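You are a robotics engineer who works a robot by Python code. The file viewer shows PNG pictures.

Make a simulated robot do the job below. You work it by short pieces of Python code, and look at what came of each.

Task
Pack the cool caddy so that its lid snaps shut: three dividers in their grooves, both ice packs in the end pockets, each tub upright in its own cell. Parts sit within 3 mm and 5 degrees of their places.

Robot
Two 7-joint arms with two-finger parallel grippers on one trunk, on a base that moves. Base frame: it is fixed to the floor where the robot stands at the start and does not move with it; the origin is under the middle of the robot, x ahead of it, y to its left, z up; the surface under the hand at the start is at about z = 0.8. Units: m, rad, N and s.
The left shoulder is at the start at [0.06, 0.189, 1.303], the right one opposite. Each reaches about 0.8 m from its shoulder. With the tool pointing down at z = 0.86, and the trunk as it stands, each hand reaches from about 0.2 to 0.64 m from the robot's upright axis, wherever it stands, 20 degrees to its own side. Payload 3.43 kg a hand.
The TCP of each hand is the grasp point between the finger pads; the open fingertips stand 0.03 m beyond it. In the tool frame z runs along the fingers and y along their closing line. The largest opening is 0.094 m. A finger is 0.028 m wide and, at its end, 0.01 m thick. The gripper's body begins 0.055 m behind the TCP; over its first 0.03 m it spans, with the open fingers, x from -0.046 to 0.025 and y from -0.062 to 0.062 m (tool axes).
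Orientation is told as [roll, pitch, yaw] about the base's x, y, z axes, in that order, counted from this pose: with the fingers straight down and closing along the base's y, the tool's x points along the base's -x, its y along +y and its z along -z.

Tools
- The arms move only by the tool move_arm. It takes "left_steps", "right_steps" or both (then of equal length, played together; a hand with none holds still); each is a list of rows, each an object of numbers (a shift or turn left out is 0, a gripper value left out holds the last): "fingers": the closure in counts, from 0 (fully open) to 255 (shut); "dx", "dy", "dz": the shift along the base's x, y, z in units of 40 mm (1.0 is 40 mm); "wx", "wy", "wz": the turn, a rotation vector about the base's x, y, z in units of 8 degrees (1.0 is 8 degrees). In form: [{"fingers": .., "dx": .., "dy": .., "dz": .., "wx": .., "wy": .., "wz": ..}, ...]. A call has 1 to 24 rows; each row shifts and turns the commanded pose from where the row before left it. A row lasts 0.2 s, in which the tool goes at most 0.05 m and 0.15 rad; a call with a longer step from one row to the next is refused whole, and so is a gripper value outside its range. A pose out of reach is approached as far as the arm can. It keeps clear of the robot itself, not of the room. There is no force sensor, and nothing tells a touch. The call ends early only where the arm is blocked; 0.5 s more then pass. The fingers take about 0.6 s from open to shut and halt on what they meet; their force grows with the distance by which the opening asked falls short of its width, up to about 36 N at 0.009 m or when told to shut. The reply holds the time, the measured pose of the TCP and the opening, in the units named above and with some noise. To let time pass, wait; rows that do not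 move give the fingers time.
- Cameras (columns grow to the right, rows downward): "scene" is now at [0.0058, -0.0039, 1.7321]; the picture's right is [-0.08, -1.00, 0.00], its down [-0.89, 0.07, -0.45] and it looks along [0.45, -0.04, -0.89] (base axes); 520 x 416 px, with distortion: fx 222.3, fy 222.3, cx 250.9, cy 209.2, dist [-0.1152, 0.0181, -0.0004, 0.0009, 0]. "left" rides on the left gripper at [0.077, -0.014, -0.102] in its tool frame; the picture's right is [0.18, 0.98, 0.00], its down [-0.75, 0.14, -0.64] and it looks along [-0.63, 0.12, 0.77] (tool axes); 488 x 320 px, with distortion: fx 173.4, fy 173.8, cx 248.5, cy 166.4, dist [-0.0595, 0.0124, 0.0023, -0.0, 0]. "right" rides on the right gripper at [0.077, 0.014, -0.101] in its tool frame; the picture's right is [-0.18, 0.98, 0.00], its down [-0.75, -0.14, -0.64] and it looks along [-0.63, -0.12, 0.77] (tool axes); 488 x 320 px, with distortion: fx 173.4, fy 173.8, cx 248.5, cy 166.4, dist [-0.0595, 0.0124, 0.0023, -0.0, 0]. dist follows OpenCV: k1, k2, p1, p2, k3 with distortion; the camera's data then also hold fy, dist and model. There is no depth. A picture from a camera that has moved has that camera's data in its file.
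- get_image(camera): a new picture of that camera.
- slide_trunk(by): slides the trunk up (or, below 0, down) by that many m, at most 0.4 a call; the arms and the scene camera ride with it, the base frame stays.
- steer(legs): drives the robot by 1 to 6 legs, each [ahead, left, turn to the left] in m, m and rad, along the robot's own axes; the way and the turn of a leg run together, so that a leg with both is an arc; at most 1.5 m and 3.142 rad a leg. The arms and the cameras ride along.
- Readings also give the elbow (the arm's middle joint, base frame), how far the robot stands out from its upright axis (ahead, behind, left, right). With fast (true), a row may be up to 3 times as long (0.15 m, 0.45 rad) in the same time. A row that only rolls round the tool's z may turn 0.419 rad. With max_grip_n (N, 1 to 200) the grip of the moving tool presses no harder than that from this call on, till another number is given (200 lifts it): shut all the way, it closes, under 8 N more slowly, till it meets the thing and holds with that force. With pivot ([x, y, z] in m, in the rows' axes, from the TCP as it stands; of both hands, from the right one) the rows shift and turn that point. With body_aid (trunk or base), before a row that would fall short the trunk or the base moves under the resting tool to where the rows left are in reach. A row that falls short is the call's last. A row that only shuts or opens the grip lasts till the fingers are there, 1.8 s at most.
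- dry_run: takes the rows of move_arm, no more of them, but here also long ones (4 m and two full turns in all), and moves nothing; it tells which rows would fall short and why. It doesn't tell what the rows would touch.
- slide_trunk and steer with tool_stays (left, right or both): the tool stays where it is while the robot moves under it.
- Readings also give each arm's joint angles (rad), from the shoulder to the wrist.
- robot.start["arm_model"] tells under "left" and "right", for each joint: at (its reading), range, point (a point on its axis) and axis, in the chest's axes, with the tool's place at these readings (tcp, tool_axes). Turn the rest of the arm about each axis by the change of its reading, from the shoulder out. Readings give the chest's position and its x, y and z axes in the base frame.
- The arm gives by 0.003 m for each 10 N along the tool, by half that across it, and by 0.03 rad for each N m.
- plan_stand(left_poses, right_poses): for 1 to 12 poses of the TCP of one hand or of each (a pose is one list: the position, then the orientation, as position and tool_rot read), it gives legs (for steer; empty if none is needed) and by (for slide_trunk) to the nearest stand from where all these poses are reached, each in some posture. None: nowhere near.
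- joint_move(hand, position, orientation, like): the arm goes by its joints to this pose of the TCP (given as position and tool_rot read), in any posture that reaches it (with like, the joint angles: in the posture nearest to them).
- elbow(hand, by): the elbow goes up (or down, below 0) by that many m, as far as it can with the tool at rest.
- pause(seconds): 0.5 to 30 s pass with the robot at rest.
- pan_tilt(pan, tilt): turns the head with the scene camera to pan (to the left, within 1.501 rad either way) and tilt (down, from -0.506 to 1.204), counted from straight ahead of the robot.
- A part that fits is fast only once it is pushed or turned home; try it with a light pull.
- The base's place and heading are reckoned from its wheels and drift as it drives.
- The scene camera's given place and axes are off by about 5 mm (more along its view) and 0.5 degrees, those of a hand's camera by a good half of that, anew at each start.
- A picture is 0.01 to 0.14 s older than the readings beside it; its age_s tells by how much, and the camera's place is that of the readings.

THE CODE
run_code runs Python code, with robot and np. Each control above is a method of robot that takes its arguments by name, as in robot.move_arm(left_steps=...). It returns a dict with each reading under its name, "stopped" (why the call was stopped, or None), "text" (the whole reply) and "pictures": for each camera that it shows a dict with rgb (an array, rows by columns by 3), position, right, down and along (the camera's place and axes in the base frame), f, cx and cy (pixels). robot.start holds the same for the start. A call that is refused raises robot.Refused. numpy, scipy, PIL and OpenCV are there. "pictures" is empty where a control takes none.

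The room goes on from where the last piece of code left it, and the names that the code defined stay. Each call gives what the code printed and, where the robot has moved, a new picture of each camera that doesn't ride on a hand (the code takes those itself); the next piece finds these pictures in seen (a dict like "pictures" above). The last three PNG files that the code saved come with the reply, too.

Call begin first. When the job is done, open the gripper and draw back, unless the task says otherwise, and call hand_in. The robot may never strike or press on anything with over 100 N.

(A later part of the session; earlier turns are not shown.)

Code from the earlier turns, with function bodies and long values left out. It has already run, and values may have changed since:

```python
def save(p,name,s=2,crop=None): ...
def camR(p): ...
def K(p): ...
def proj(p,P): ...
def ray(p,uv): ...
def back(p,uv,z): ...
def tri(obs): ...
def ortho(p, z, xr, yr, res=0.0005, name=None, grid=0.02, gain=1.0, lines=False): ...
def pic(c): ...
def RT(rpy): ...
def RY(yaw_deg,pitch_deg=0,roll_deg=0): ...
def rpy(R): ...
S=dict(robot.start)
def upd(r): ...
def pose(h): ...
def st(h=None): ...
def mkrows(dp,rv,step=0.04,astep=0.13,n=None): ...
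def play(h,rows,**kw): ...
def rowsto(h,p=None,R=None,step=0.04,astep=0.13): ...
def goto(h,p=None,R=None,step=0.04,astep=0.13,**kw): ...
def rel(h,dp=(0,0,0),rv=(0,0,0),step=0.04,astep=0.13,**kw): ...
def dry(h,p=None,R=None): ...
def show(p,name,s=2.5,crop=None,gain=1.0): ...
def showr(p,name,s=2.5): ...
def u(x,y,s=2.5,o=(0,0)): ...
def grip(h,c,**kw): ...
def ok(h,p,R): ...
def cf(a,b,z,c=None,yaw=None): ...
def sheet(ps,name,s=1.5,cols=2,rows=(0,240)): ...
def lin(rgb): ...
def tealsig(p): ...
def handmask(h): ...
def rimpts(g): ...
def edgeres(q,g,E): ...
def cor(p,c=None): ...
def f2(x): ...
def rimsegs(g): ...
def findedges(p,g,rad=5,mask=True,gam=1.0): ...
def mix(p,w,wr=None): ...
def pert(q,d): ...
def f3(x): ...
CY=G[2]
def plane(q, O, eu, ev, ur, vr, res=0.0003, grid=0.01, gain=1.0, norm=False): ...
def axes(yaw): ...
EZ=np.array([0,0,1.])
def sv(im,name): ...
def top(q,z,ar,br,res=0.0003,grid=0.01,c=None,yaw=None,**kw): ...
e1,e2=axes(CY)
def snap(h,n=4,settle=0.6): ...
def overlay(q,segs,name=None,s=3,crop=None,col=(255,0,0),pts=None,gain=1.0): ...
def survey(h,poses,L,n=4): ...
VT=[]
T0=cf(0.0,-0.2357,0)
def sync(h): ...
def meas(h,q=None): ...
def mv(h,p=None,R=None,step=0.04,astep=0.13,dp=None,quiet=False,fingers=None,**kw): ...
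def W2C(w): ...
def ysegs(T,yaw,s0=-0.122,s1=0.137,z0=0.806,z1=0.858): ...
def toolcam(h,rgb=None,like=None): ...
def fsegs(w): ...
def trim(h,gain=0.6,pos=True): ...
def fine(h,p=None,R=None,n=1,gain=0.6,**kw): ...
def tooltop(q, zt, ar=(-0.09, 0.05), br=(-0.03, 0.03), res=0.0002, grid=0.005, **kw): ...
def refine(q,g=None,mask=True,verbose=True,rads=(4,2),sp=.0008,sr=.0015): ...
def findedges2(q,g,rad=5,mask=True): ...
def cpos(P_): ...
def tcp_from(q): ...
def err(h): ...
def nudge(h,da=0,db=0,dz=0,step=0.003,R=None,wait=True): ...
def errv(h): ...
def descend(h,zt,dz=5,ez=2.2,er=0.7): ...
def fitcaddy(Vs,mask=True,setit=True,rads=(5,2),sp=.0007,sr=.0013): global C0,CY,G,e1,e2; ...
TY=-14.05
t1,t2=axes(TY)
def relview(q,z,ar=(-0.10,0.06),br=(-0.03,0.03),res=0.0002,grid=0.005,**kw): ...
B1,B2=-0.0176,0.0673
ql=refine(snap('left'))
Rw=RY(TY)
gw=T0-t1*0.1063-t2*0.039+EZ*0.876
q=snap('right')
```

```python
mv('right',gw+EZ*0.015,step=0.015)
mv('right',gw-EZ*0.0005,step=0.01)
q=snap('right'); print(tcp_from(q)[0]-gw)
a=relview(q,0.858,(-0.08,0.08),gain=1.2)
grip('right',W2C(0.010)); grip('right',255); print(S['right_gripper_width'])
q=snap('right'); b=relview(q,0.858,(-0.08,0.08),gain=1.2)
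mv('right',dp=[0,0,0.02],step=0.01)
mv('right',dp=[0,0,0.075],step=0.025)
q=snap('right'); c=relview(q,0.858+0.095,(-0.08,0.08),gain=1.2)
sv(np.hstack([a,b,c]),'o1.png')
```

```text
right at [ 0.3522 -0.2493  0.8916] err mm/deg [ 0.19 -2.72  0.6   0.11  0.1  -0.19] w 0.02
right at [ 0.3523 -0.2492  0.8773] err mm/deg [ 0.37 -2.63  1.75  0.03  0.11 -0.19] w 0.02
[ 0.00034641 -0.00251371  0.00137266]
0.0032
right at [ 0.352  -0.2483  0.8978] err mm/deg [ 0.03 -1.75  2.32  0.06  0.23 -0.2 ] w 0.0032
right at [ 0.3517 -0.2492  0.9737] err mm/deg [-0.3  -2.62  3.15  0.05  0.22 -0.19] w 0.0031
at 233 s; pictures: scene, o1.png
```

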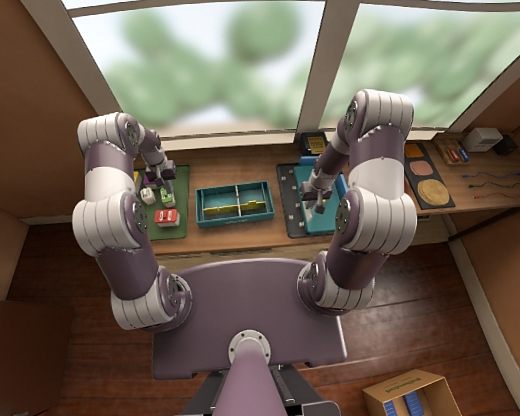

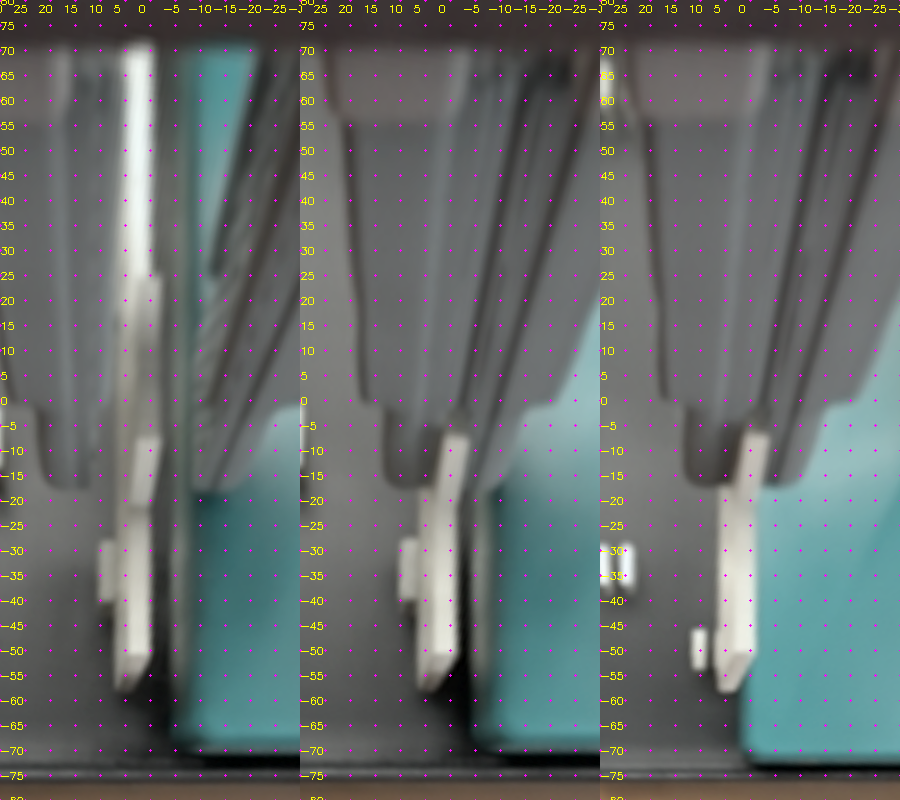

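```python
trim('right',0.7)
mv('right',cf(-0.03,-0.10,0.975),RY(60),step=0.025,astep=0.11)
print(ok('right',cf(0.0245,B2,0.975),RY(CY+179.9)))
mv('right',cf(0.0245,B2,0.975),RY(CY+180),step=0.025,astep=0.11)
fine('right',cf(0.0245,B2,0.942),n=1,step=0.015,gain=0.6)
mv('left',cf(0.02,0.235,0.96),RY(CY,10))
ql=refine(snap('left')); qr=refine(snap('right')); st()
p_,R_=tcp_from(qr); print(cpos(p_),np.degrees(rpy(R_)))
show(ql,'l.png');show(qr,'r.png')
sv(plane(ql,cf(0,B2+0.002,0),e1,EZ,(-0.09,0.09),(0.82,0.95),0.0002,0.005),'o1.png')
```

```text
trim [ 0.01 -2.72  2.86] [ 0.05  0.22 -0.19]
right at [ 0.4614 -0.0961  0.9734] err mm/deg [ 0.62 -0.39 -1.63  0.05  0.32  0.11] w 0.0031
(True, 'every row is in reach')
right at [0.5482 0.058  0.9745] err mm/deg [ 1.76  0.06 -0.52  0.01  0.06  0.08] w 0.0031
  trim [ 3.04 -0.06  1.14] [-0.09  0.17  0.  ]
right at [0.5477 0.0581 0.9429] err mm/deg [ 1.2   0.17  0.93 -0.14  0.11  0.  ] w 0.0031
left at [0.5721 0.2237 0.9593] err mm/deg [-2.26  0.3  -0.68  0.1  -0.16 -0.02] w 0.0
refine [11  0  0  0] [ 0.59 -0.09  0.29 -0.14 -0.49  0.09] 0.12
refine [ 0 23 18  0] [-0.87 -0.63  0.13 -0.6   0.72  0.01] 0.12
left [0.5716 0.2242 0.9586] [  0.11   9.85 -11.  ] w 0.0 q [0.148, 0.754, 0.485, 1.316, -0.028, 0.756, -0.075]
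right [0.5469 0.058  0.9426] [  0.17  -0.06 168.91] w 0.0031 q [-0.576, 1.025, 0.284, 1.093, 0.0, 0.744, -2.615]
base [0.0506, 0.0888, -0.243] chest [0.056, 0.0899, 1.2339] t 244.7 stopped None
[0.0245 0.067  0.9427] [  0.20260579  -0.12722747 168.90579858]
at 245 s; pictures: scene, l.png, r.png, o1.png
```

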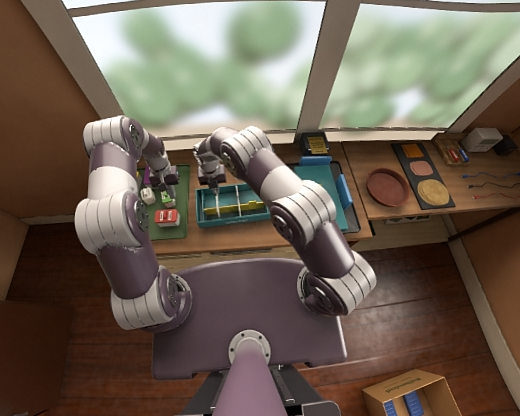

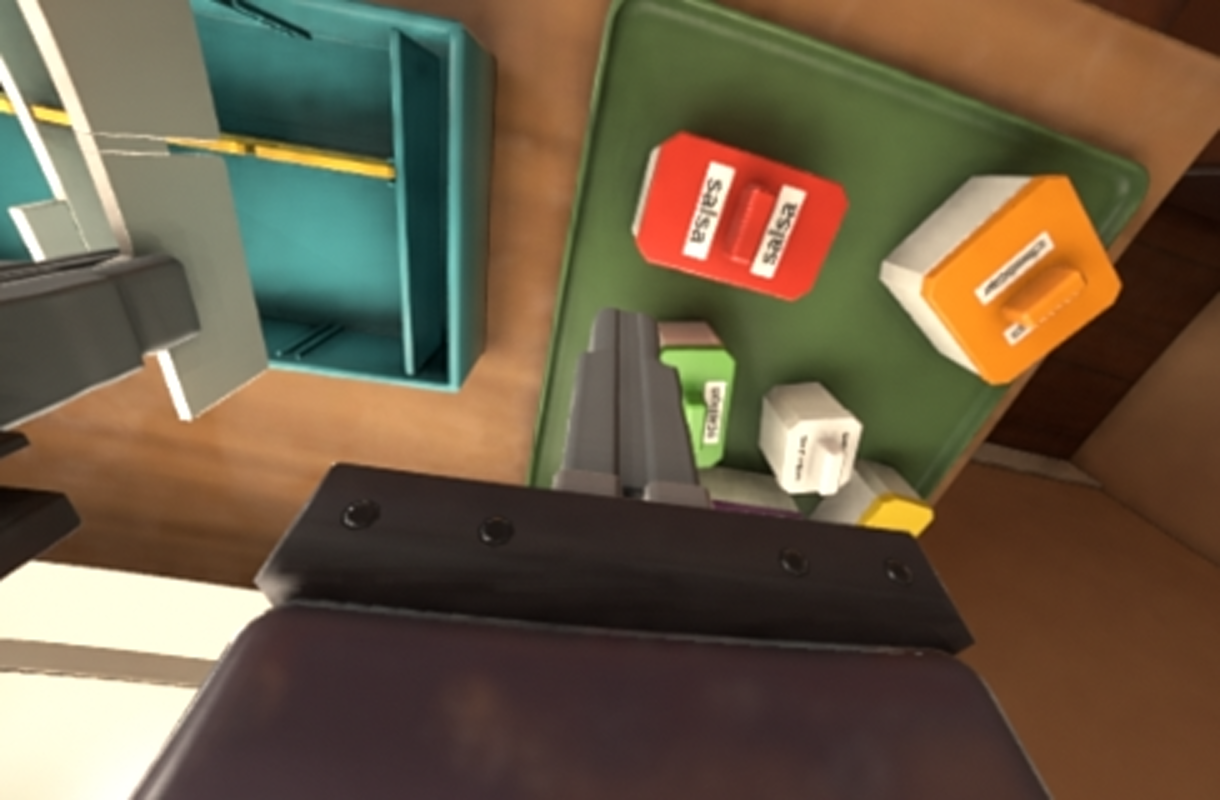

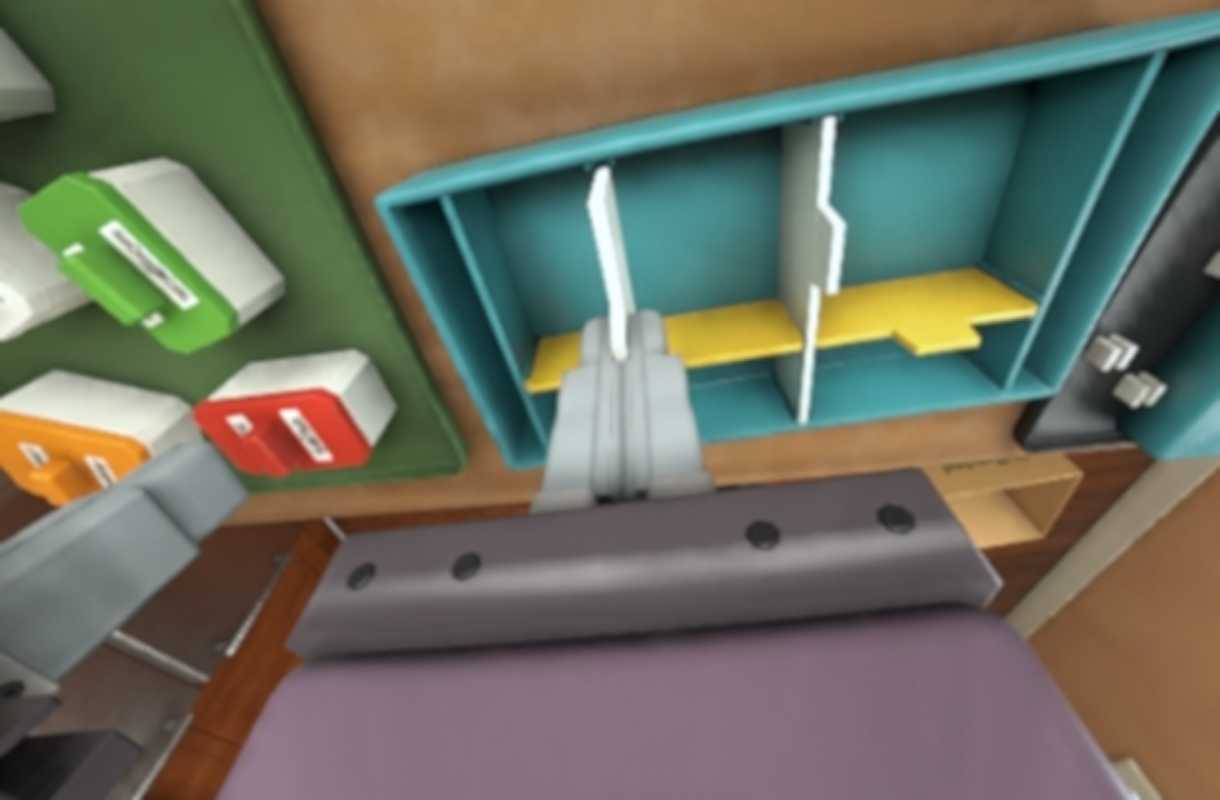

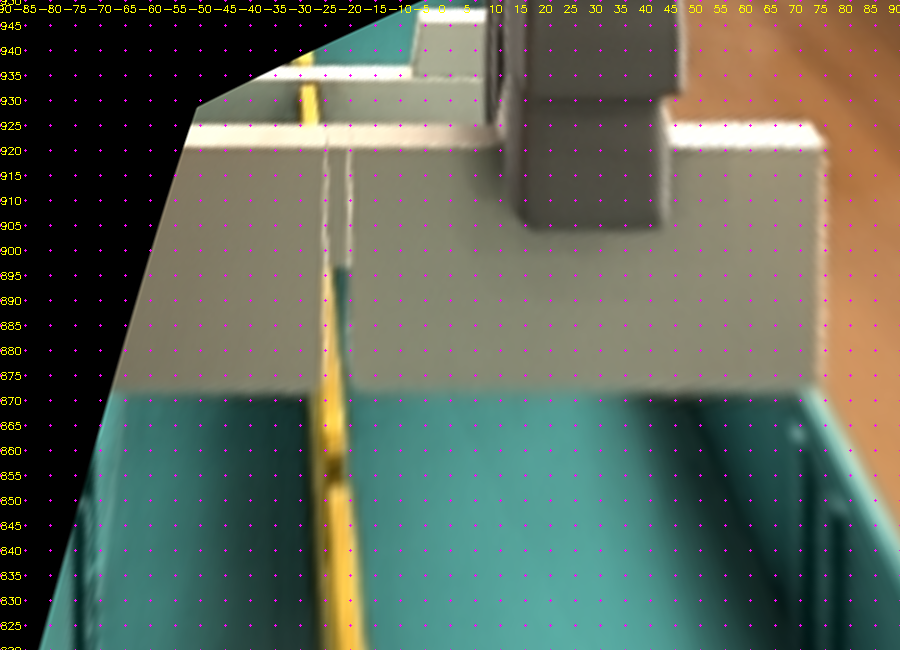

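```python
nudge('right',dz=-11,step=0.005)
ql=refine(snap('left')); qr=refine(snap('right'))
p_,R_=tcp_from(qr); print(cpos(p_),np.degrees(rpy(R_)))
sv(plane(ql,cf(0,B2+0.002,0),e1,EZ,(-0.09,0.09),(0.82,0.93),0.0002,0.005),'o1.png')
sv(np.hstack([top(qr,z,(0.03,0.09),(0.045,0.09),res=0.00012,grid=0.005,gain=1.1) for z in (0.853,0.861,0.911)]),'o2.png')
```

```text
pos [0.0252 0.0679 0.9308] err a,b,z [ 0.75  0.6  -0.17] rot about a,b,z [-0.15  0.13  0.02] w 0.0031
refine [12  0  0  0] [ 0.64 -0.1   0.31 -0.06 -0.54 -0.07] 0.15
refine [ 0 22 18  0] [-1.3  -1.02  0.12 -0.78  0.88 -0.03] 0.13
[0.0241 0.0665 0.931 ] [  0.20441357  -0.17334105 168.91712836]
at 247 s; pictures: scene, o1.png, o2.png
```

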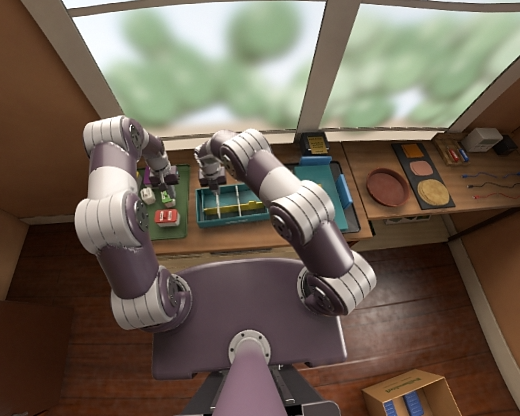

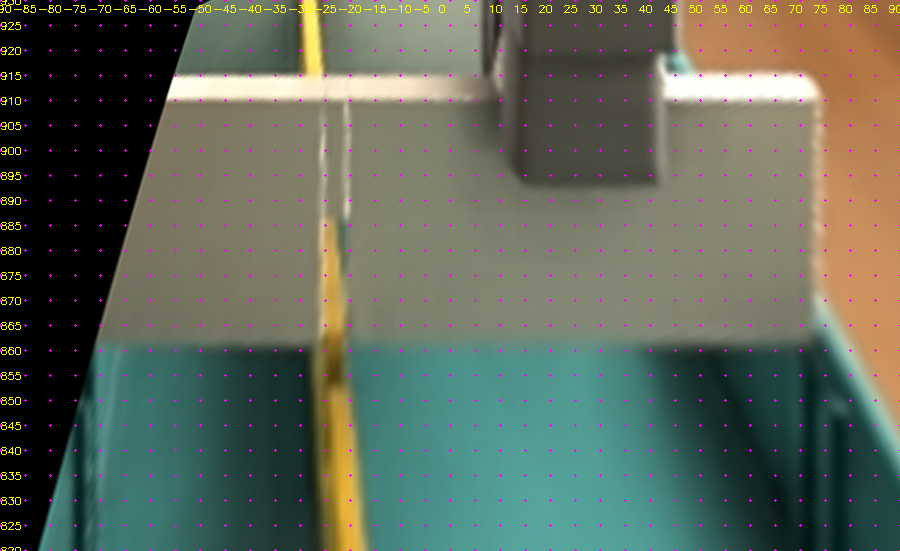

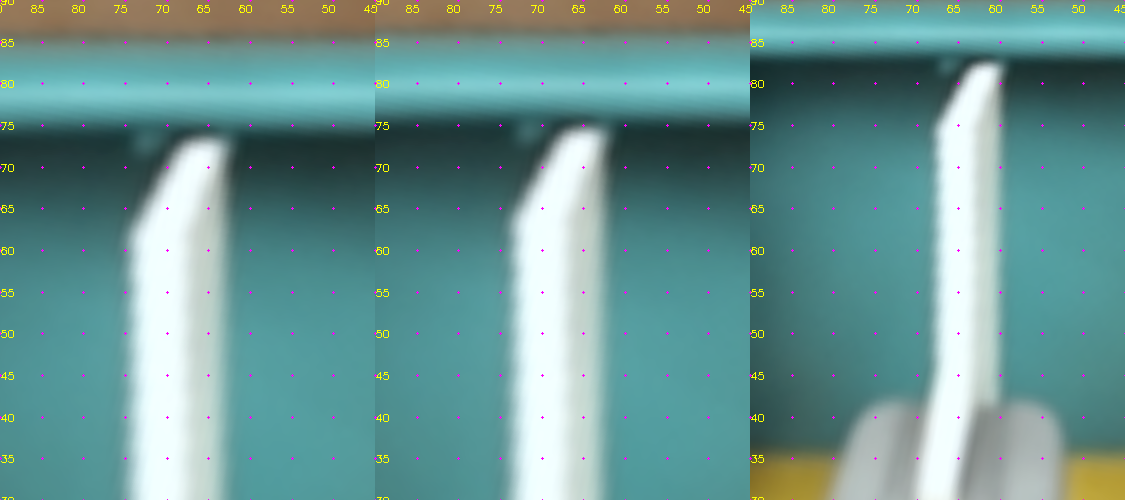

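```python
nudge('right',db=2.3,dz=-1)
qr=refine(snap('right'))
sv(np.hstack([top(qr,z,(0.03,0.09),(0.045,0.09),res=0.00012,grid=0.005,gain=1.1) for z in (0.853,0.860,0.910)]),'o2.png')
```

```text
pos [0.0238 0.0689 0.9296] err a,b,z [-0.74 -0.67 -0.36] rot about a,b,z [-0.13  0.09  0.02] w 0.0031
refine [ 0 22 18  0] [-0.48 -0.41  0.09 -0.69  0.51 -0.21] 0.14
at 249 s; pictures: scene, o2.png
```

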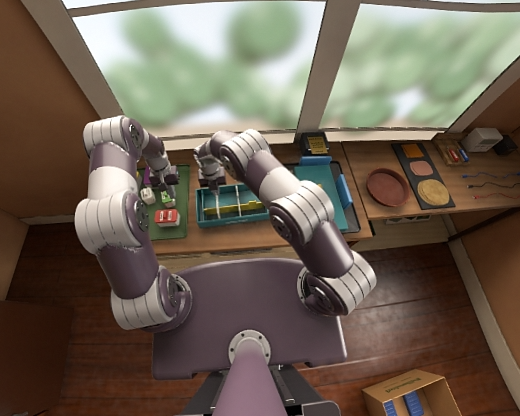

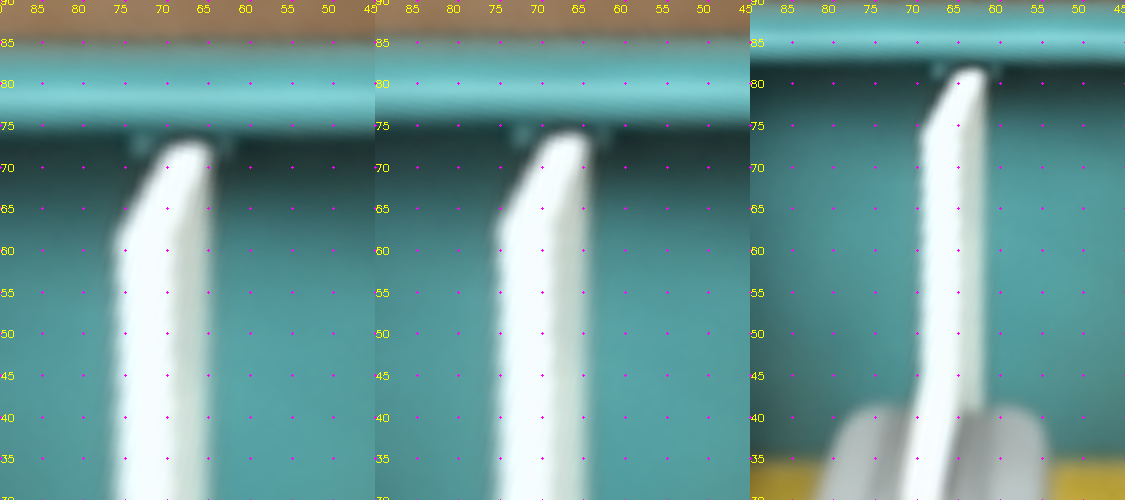

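```python
nudge('right',da=0.3,db=1.0,dz=-2)
descend('right',0.910,4,ez=2.8)
ql=refine(snap('left')); qr=refine(snap('right'))
sv(plane(ql,cf(0,B2+0.002,0),e1,EZ,(-0.09,0.09),(0.82,0.93),0.0002,0.005),'o1.png')
sv(np.hstack([top(qr,z,(0.03,0.09),(0.045,0.09),res=0.00012,grid=0.005,gain=1.1) for z in (0.853,0.89)]),'o2.png')
```

```text
pos [0.0248 0.0694 0.927 ] err a,b,z [-0.02 -1.23 -1.05] rot about a,b,z [-0.18  0.11  0.02] w 0.0031
  pos [0.0238 0.0699 0.9233] err a,b,z [-0.96 -0.74 -0.71] rot about a,b,z [-0.17  0.12  0.02] w 0.0031
  pos [0.0245 0.0701 0.9201] err a,b,z [-0.31 -0.55  0.12] rot about a,b,z [-0.31  0.22  0.13] w 0.0031
  pos [0.0236 0.0696 0.9166] err a,b,z [-1.22 -1.02  0.64] rot about a,b,z [-0.25 -0.01  0.15] w 0.0031
  pos [0.0246 0.0698 0.9124] err a,b,z [-0.24 -0.82  0.44] rot about a,b,z [-0.3   0.01  0.11] w 0.0031
  pos [0.024  0.071  0.9097] err a,b,z [-0.81  0.4  -0.27] rot about a,b,z [-0.17  0.15  0.19] w 0.0031
refine [13  0  0  0] [ 0.6  -0.09  0.29  0.03 -0.53 -0.22] 0.16
refine [ 0  7 17  0] [-0.75 -1.28 -0.03 -0.98  0.56  0.01] 0.13
at 258 s; pictures: scene, o1.png, o2.png
```

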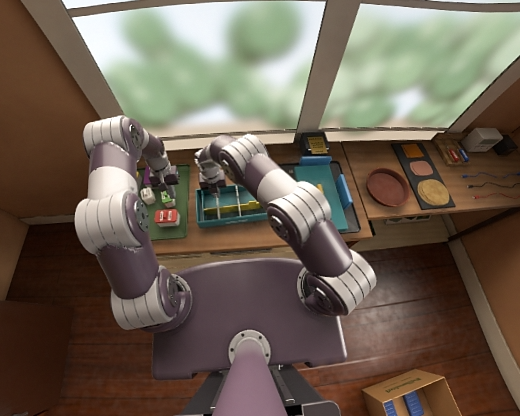

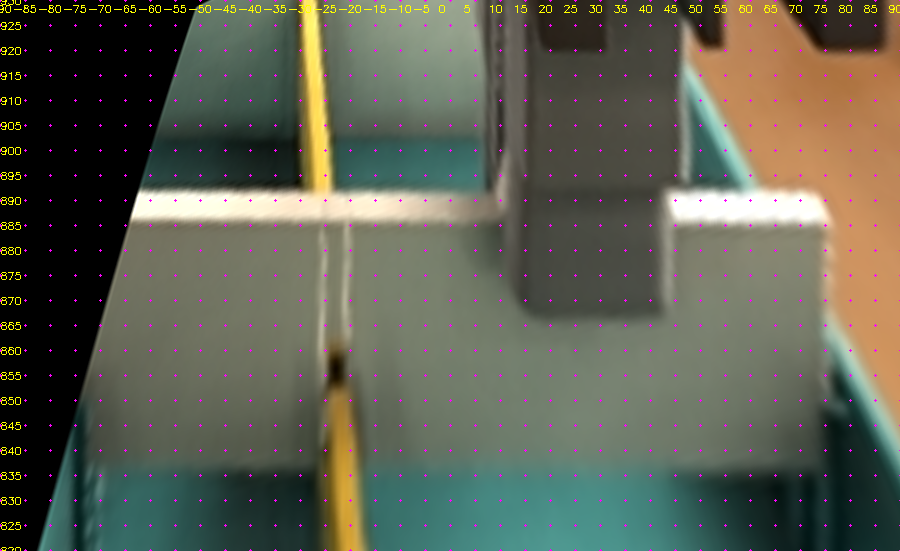

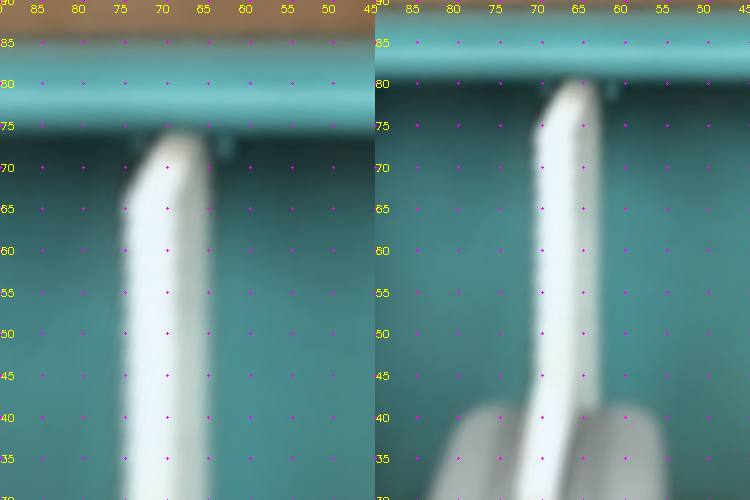

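```python
if descend('right',0.882,7,ez=3.5): descend('right',0.866,2,ez=4.0,er=1.2)
ql=refine(snap('left'))
sv(plane(ql,cf(0,B2+0.002,0),e1,EZ,(-0.09,0.09),(0.79,0.90),0.0002,0.005),'o1.png')
```

```text
pos [0.0243 0.0706 0.903 ] err a,b,z [-0.5   0.03 -0.01] rot about a,b,z [-0.39  0.08  0.25] w 0.0031
  pos [0.0236 0.0699 0.8972] err a,b,z [-1.17 -0.74  1.22] rot about a,b,z [-0.42  0.14  0.19] w 0.0031
  pos [0.0238 0.0692 0.8899] err a,b,z [-1.02 -1.42  0.9 ] rot about a,b,z [-0.22 -0.01  0.23] w 0.0031
  pos [0.0237 0.0698 0.8836] err a,b,z [-1.08 -0.78  1.65] rot about a,b,z [-0.18  0.05  0.2 ] w 0.0031
  pos [0.0248 0.0699 0.8809] err a,b,z [ 0.05 -0.74  0.87] rot about a,b,z [-0.17 -0.04  0.2 ] w 0.0031
  pos [0.0242 0.0694 0.8785] err a,b,z [-0.63 -1.2   0.51] rot about a,b,z [-0.21  0.05  0.21] w 0.0031
  pos [0.0242 0.0694 0.8788] err a,b,z [-0.56 -1.18  2.76] rot about a,b,z [-0.18 -0.12  0.18] w 0.0031
  pos [0.0243 0.0694 0.8787] err a,b,z [-0.54 -1.17  4.67] rot about a,b,z [-0.14 -0.11  0.18] w 0.0031
contact
refine [12  0  0  0] [ 0.08 -0.02  0.05  0.03 -0.09 -0.08] 0.21
at 268 s; pictures: scene, o1.png
```

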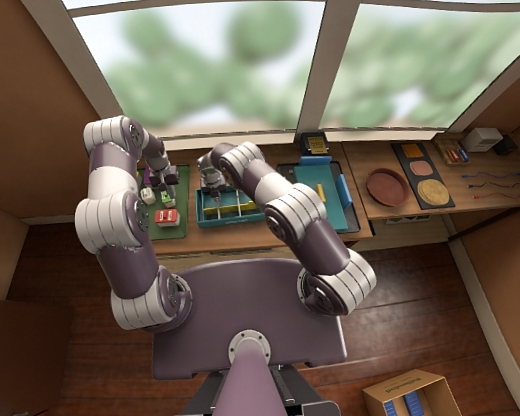

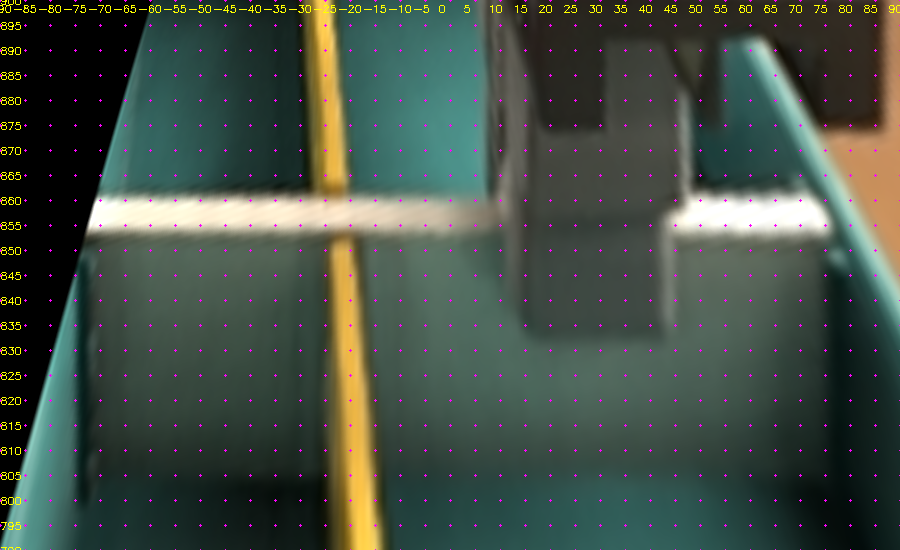

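```python
nudge('right',dz=4)
grip('right',W2C(0.02))
mv('right',dp=[0,0,0.05],step=0.02)
mv('left',cf(0.0,0.28,1.0),RY(CY,5))
mv('right',dp=[0,0,0.04])
grip('right',255)
mv('right',cf(0.0,0.0,0.98),RY(CY+80))
VC=[snap('right')]
mv('right',cf(0.0,0.0,0.98),RY(CY,12)); VC.append(snap('right'))
mv('right',cf(0.03,-0.10,0.98),RY(CY,8)); VC.append(snap('right'))
QC=fitcaddy(VC)
sv(top(QC[1],0.857,(-0.085,0.085),(-0.165,0.165),res=0.0003,gain=1.2),'o1.png')
VI=[]
def tf(a,b,z): return T0+t1*a+t2*b+EZ*z
mv('right',tf(0.06,-0.10,1.04),RY(TY,0))
for p_,R_ in [(tf(0.05,-0.17,1.03),RY(TY,0)),(tf(0.0,-0.26,1.02),RY(TY,4)),(tf(0.0,-0.16,1.01),RY(TY-90,0)),(tf(0.08,-0.12,1.03),RY(TY-80,0,8))]:
    o,t=ok('right',p_,R_)
    if o: mv('right',p_,R_); VI.append(snap('right'))
    else: print(t)
sheet(VI,'sh.png')
```

```text
pos [0.0243 0.0695 0.8788] err a,b,z [-0.48 -1.09  0.77] rot about a,b,z [-0.29 -0.1   0.18] w 0.0031
right at [0.5473 0.0616 0.9284] err mm/deg [-0.09  0.43  0.42 -0.33 -0.07  0.18] w 0.0202
left at [0.5615 0.2727 0.9975] err mm/deg [-1.87  1.33 -2.48  0.08  0.22 -0.04] w 0.0
right at [0.548  0.0623 0.9681] err mm/deg [ 0.59  1.19  0.06 -0.17  0.32  0.26] w 0.0202
right at [ 0.509  -0.0046  0.9814] err mm/deg [-0.41 -1.22  1.4   0.26 -0.11  0.02] w 0.0001
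right at [ 0.5088 -0.0045  0.9808] err mm/deg [-0.63 -1.19  0.84 -0.03 -0.22  0.15] w 0.0001
right at [ 0.5161 -0.1097  0.9803] err mm/deg [-3.57 -2.42  0.33  0.19  0.08  0.39] w 0.0001
caddy [  0.51    -0.0023 -11.0747] change [0.55 1.03 0.03] [[26, 28, 0, 0], [24, 35, 18, 18], [27, 11, 0, 18]] 0.32
right at [ 0.4954 -0.3452  1.0394] err mm/deg [-3.05  0.94 -0.58  0.07 -0.11  0.23] w 0.0001
right at [ 0.4709 -0.4104  1.028 ] err mm/deg [-0.9   1.22 -2.02  0.17 -0.15  0.18] w 0.0001
right at [ 0.401  -0.4857  1.0201] err mm/deg [-0.48  1.1   0.1  -0.07 -0.37  0.18] w 0.0001
right at [ 0.4268 -0.3898  1.0101] err mm/deg [ 1.06 -0.04  0.13 -0.22  0.1  -0.03] w 0.0001
right at [ 0.5133 -0.3705  1.0306] err mm/deg [ 0.3  -0.1   0.6  -0.18  0.22  0.12] w 0.0001
at 293 s; pictures: scene, o1.png, sh.png
```

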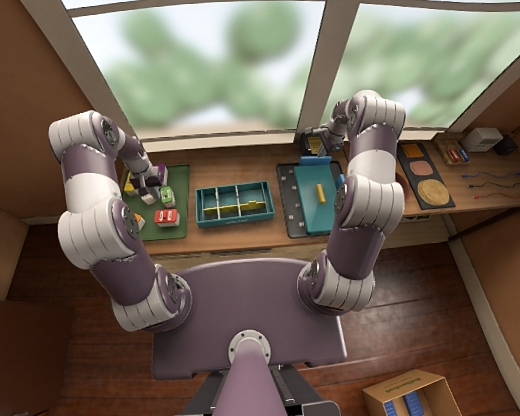

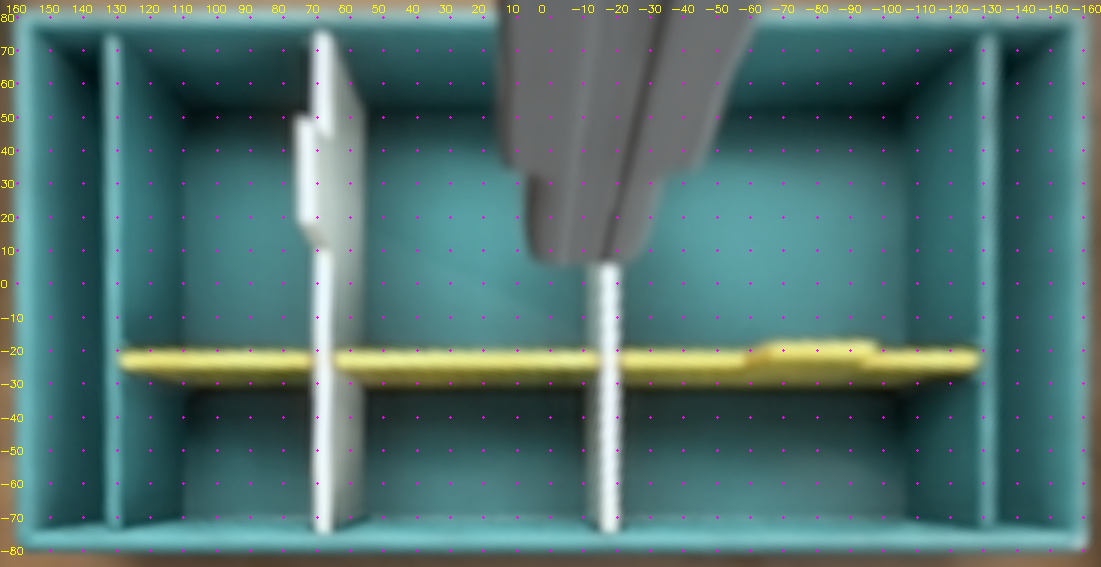

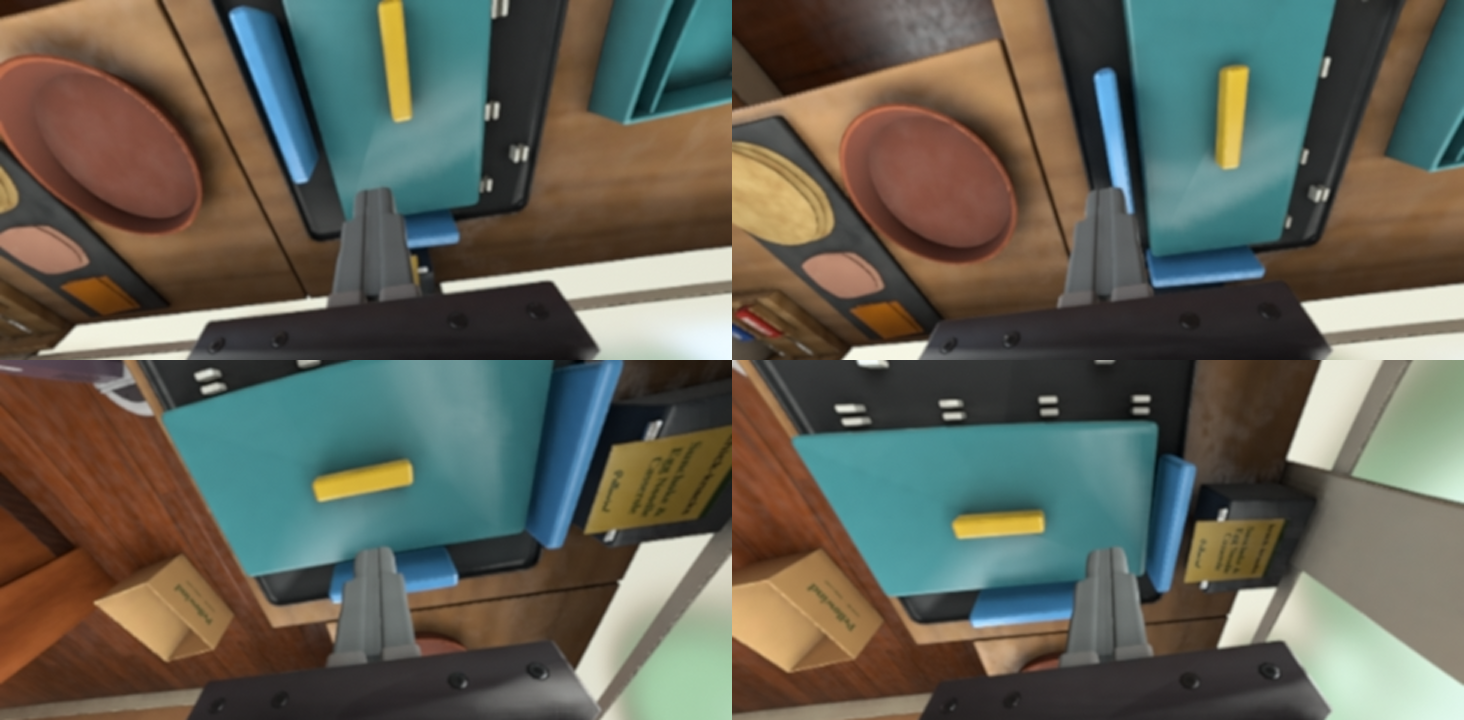

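```python
sv(np.vstack([np.hstack([top(q,z,(-0.09,0.09),(-0.29,-0.21),res=0.0004,grid=0.01,c=T0,yaw=TY) for q in (VI[0],VI[1],VI[3],VT[3],VT[5])]) for z in (0.87,0.88)]),'o1.png')
sv(np.vstack([np.hstack([top(q,z,(0.14,0.26),(-0.25,-0.06),res=0.0005,grid=0.01,c=T0,yaw=TY) for q in (VI[1],VI[2],VI[3])]) for z in (0.87,0.88,0.89)]),'o2.png')
for q in VI: print(np.round([(q['position']-T0)@t1,(q['position']-T0)@t2,q['position'][2]],3))
```

```text
[-0.028 -0.157  1.129]
[-0.071 -0.246  1.126]
[ 0.014 -0.083  1.112]
[ 0.066 -0.044  1.133]
at 293 s; pictures: o1.png, o2.png
```

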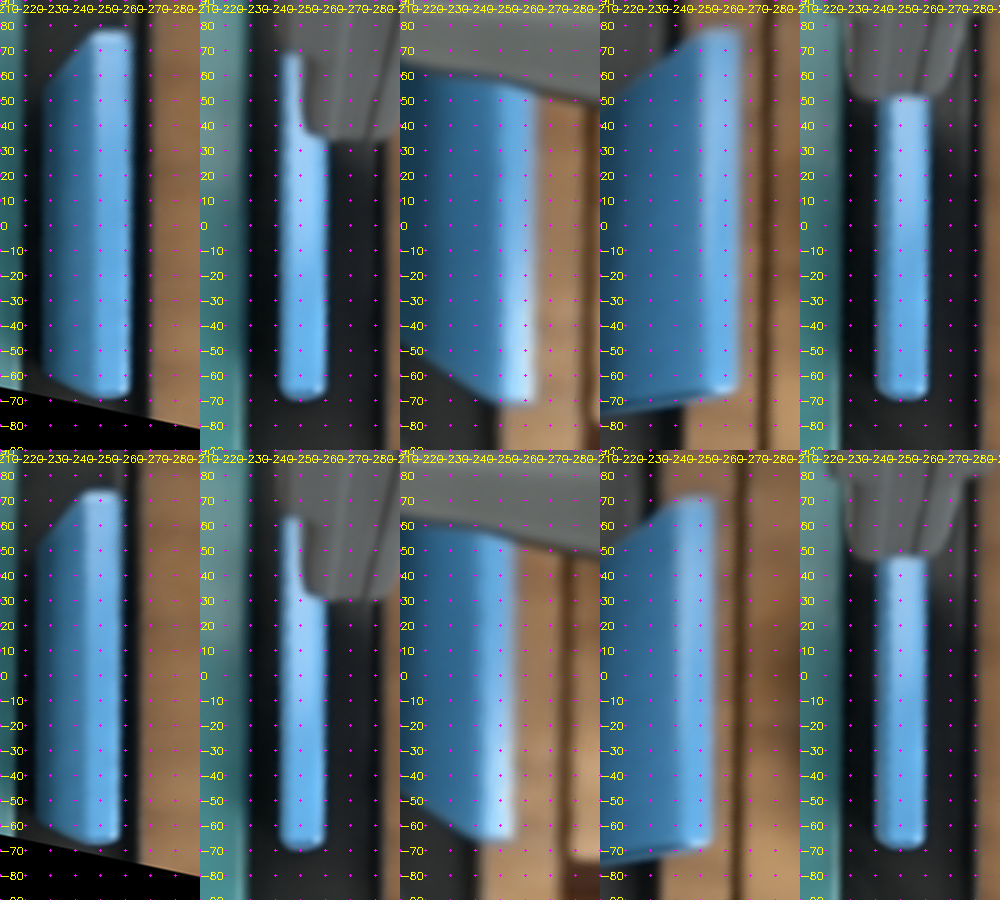

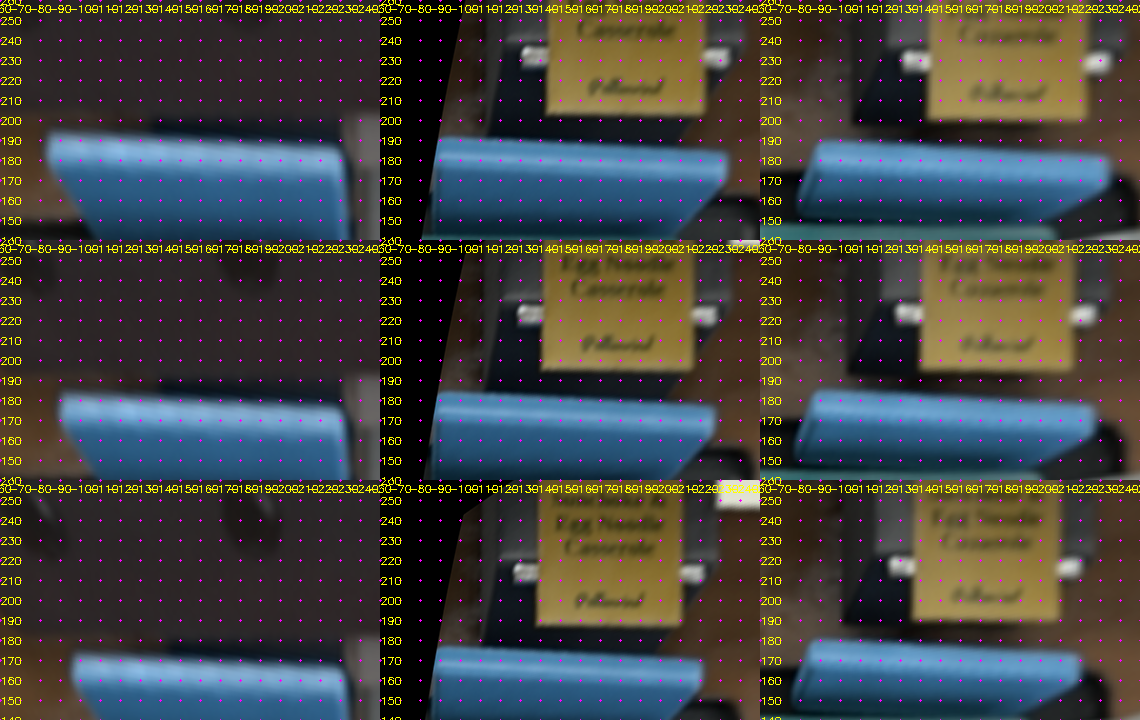

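```python
mv('right',tf(0.0,-0.20,1.0),RY(TY))
BP=0.1445
for z in (0.89,0.93,0.98,1.0): print(z,ok('right',cf(0,BP,z),RY(CY)))
g1=tf(0.003,-0.251,0.8935)
mv('right',g1+EZ*0.06,RY(TY-0.3),fingers=W2C(0.036))
mv('right',g1+EZ*0.03)
q=snap('right'); print(tcp_from(q)[0]-g1)
sv(np.hstack([relview(q,z,(-0.09,0.09),gain=1.1) for z in (0.872,0.876)]),'o1.png')
```

```text
right at [ 0.4136 -0.429   1.    ] err mm/deg [-2.4  -0.44 -0.05  0.26 -0.1   0.18] w 0.0001
0.89 (True, 'every row is in reach')
0.93 (True, 'every row is in reach')
0.98 (True, 'every row is in reach')
1.0 (True, 'every row is in reach')
right at [ 0.4059 -0.4773  0.9567] err mm/deg [-0.62  1.51  3.16  0.31 -0.03  0.4 ] w 0.0363
right at [ 0.4065 -0.479   0.925 ] err mm/deg [-0.08 -0.2   1.54  0.28 -0.08  0.42] w 0.0363
[-0.00012044  0.00011728  0.03203064]
at 298 s; pictures: scene, o1.png
```

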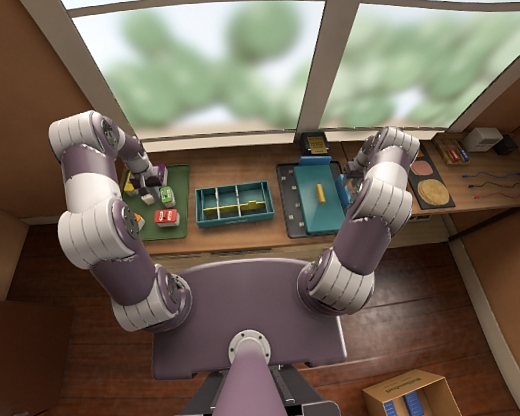

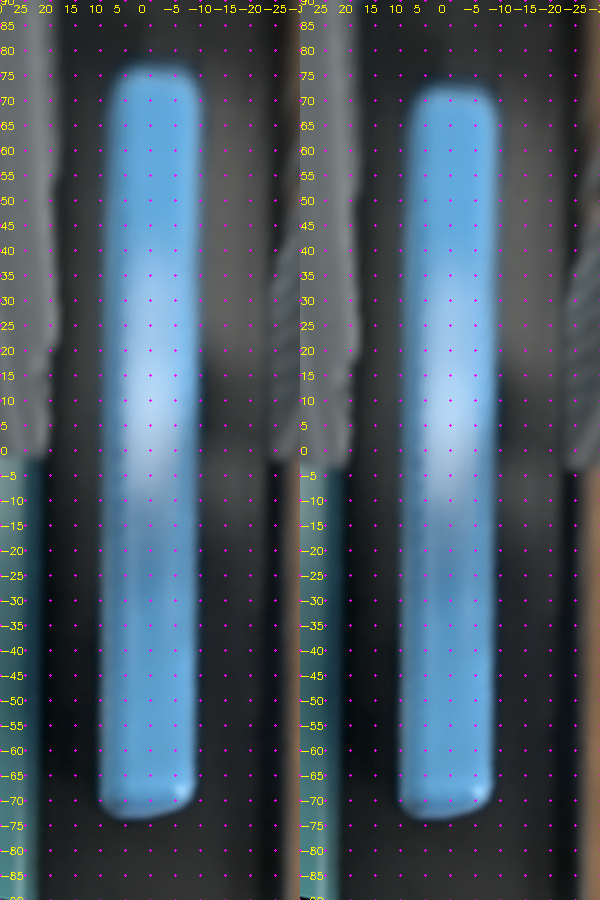

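```python
mv('right',g1+EZ*0.008-t2*0.001,RY(TY-0.9),step=0.012)
err('right')
mv('right',g1-EZ*0.0017-t2*0.001,step=0.005)
q=snap('right'); print(tcp_from(q)[0]-g1); a=relview(q,0.875,(-0.09,0.09),gain=1.1)
grip('right',W2C(0.024)); grip('right',255); print(S['right_gripper_width'])
q=snap('right'); b=relview(q,0.875,(-0.09,0.09),gain=1.1); zp=tcp_from(q)[0][2]; print(zp)
mv('right',dp=[0,0,0.015],step=0.005)
q=snap('right'); c=relview(q,0.875+tcp_from(q)[0][2]-zp,(-0.09,0.09),gain=1.1)
sv(np.hstack([a,b,c]),'o1.png')
```

```text
right at [ 0.4048 -0.48    0.9035] err mm/deg [-1.48 -0.21  1.96  0.32 -0.29  0.05] w 0.0363
  pos [-0.0115 -0.4889  0.9035] err a,b,z [-1.41 -0.49  1.96] rot about a,b,z [ 0.36 -0.22  0.05] w 0.0363
right at [ 0.4049 -0.4798  0.8929] err mm/deg [-1.35 -0.04  1.13  0.33 -0.24  0.04] w 0.0363
[-0.00168405 -0.00078363 -0.00045711]
0.0166
0.8929405874860936
right at [ 0.4055 -0.4794  0.9082] err mm/deg [-0.82  0.34  1.43  0.41 -0.21  0.01] w 0.0166
at 304 s; pictures: scene, o1.png
```

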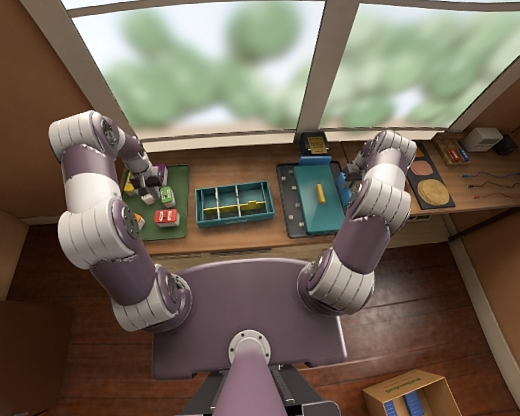

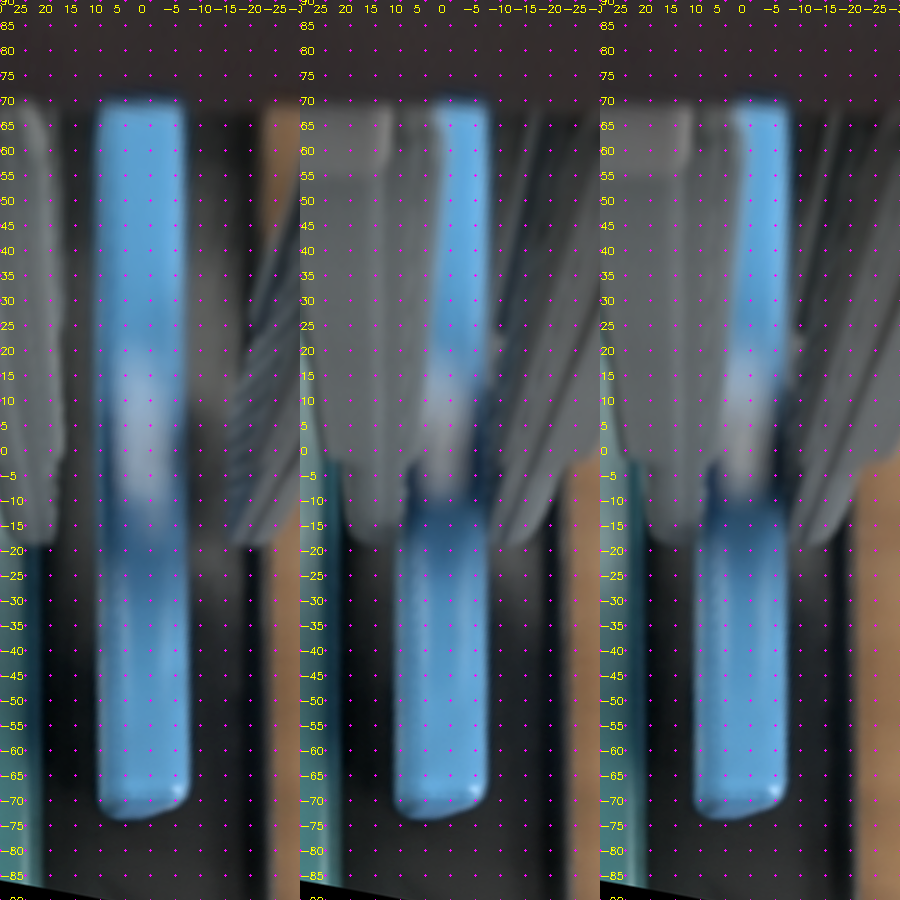

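```python
mv('left',cf(0.0,0.34,1.0),RY(CY,5))
mv('right',dp=[0,0,0.085],step=0.02)
mv('right',cf(-0.02,-0.15,0.992),RY(CY),step=0.025)
mv('right',cf(0.0,BP,0.992),RY(CY),step=0.025)
fine('right',cf(0.0,BP,0.965),n=1,step=0.012,gain=0.6)
mv('left',cf(0.03,0.305,0.97),RY(CY,10))
ql=refine(snap('left')); qr=refine(snap('right'))
p_,R_=tcp_from(qr); print(cpos(p_),np.degrees(rpy(R_)))
show(ql,'l.png');show(qr,'r.png')
```

```text
left at [0.5757 0.3324 0.9982] err mm/deg [ 0.43  1.06 -1.83  0.32  0.26 -0.04] w 0.0
right at [ 0.4056 -0.4767  0.9924] err mm/deg [-0.66  3.04  0.61  0.37 -0.23  0.03] w 0.0166
right at [ 0.4616 -0.1427  0.9932] err mm/deg [0.02 3.03 1.23 0.02 0.15 0.29] w 0.0166
right at [0.5392 0.1421 0.9938] err mm/deg [1.4  2.66 1.81 0.04 0.13 0.27] w 0.0166
  trim [0.01 1.32 2.94] [0.05 0.15 0.27]
right at [0.5378 0.1391 0.9652] err mm/deg [ 0.02 -0.35  0.21  0.    0.15  0.26] w 0.0166
left at [0.5974 0.2945 0.9667] err mm/deg [-0.63  3.24 -3.35  0.2   0.05 -0.  ] w 0.0
refine [6 0 0 0] [ 0.72 -0.11  0.28 -0.27 -0.52  0.35] 0.16
refine [26 14  0  0] [ 1.03 -0.13  0.2  -0.02 -0.64 -0.91] 0.13
[0.0007 0.1447 0.9653] [ -0.02135986   0.10548537 -10.86295707]
at 318 s; pictures: scene, l.png, r.png
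```

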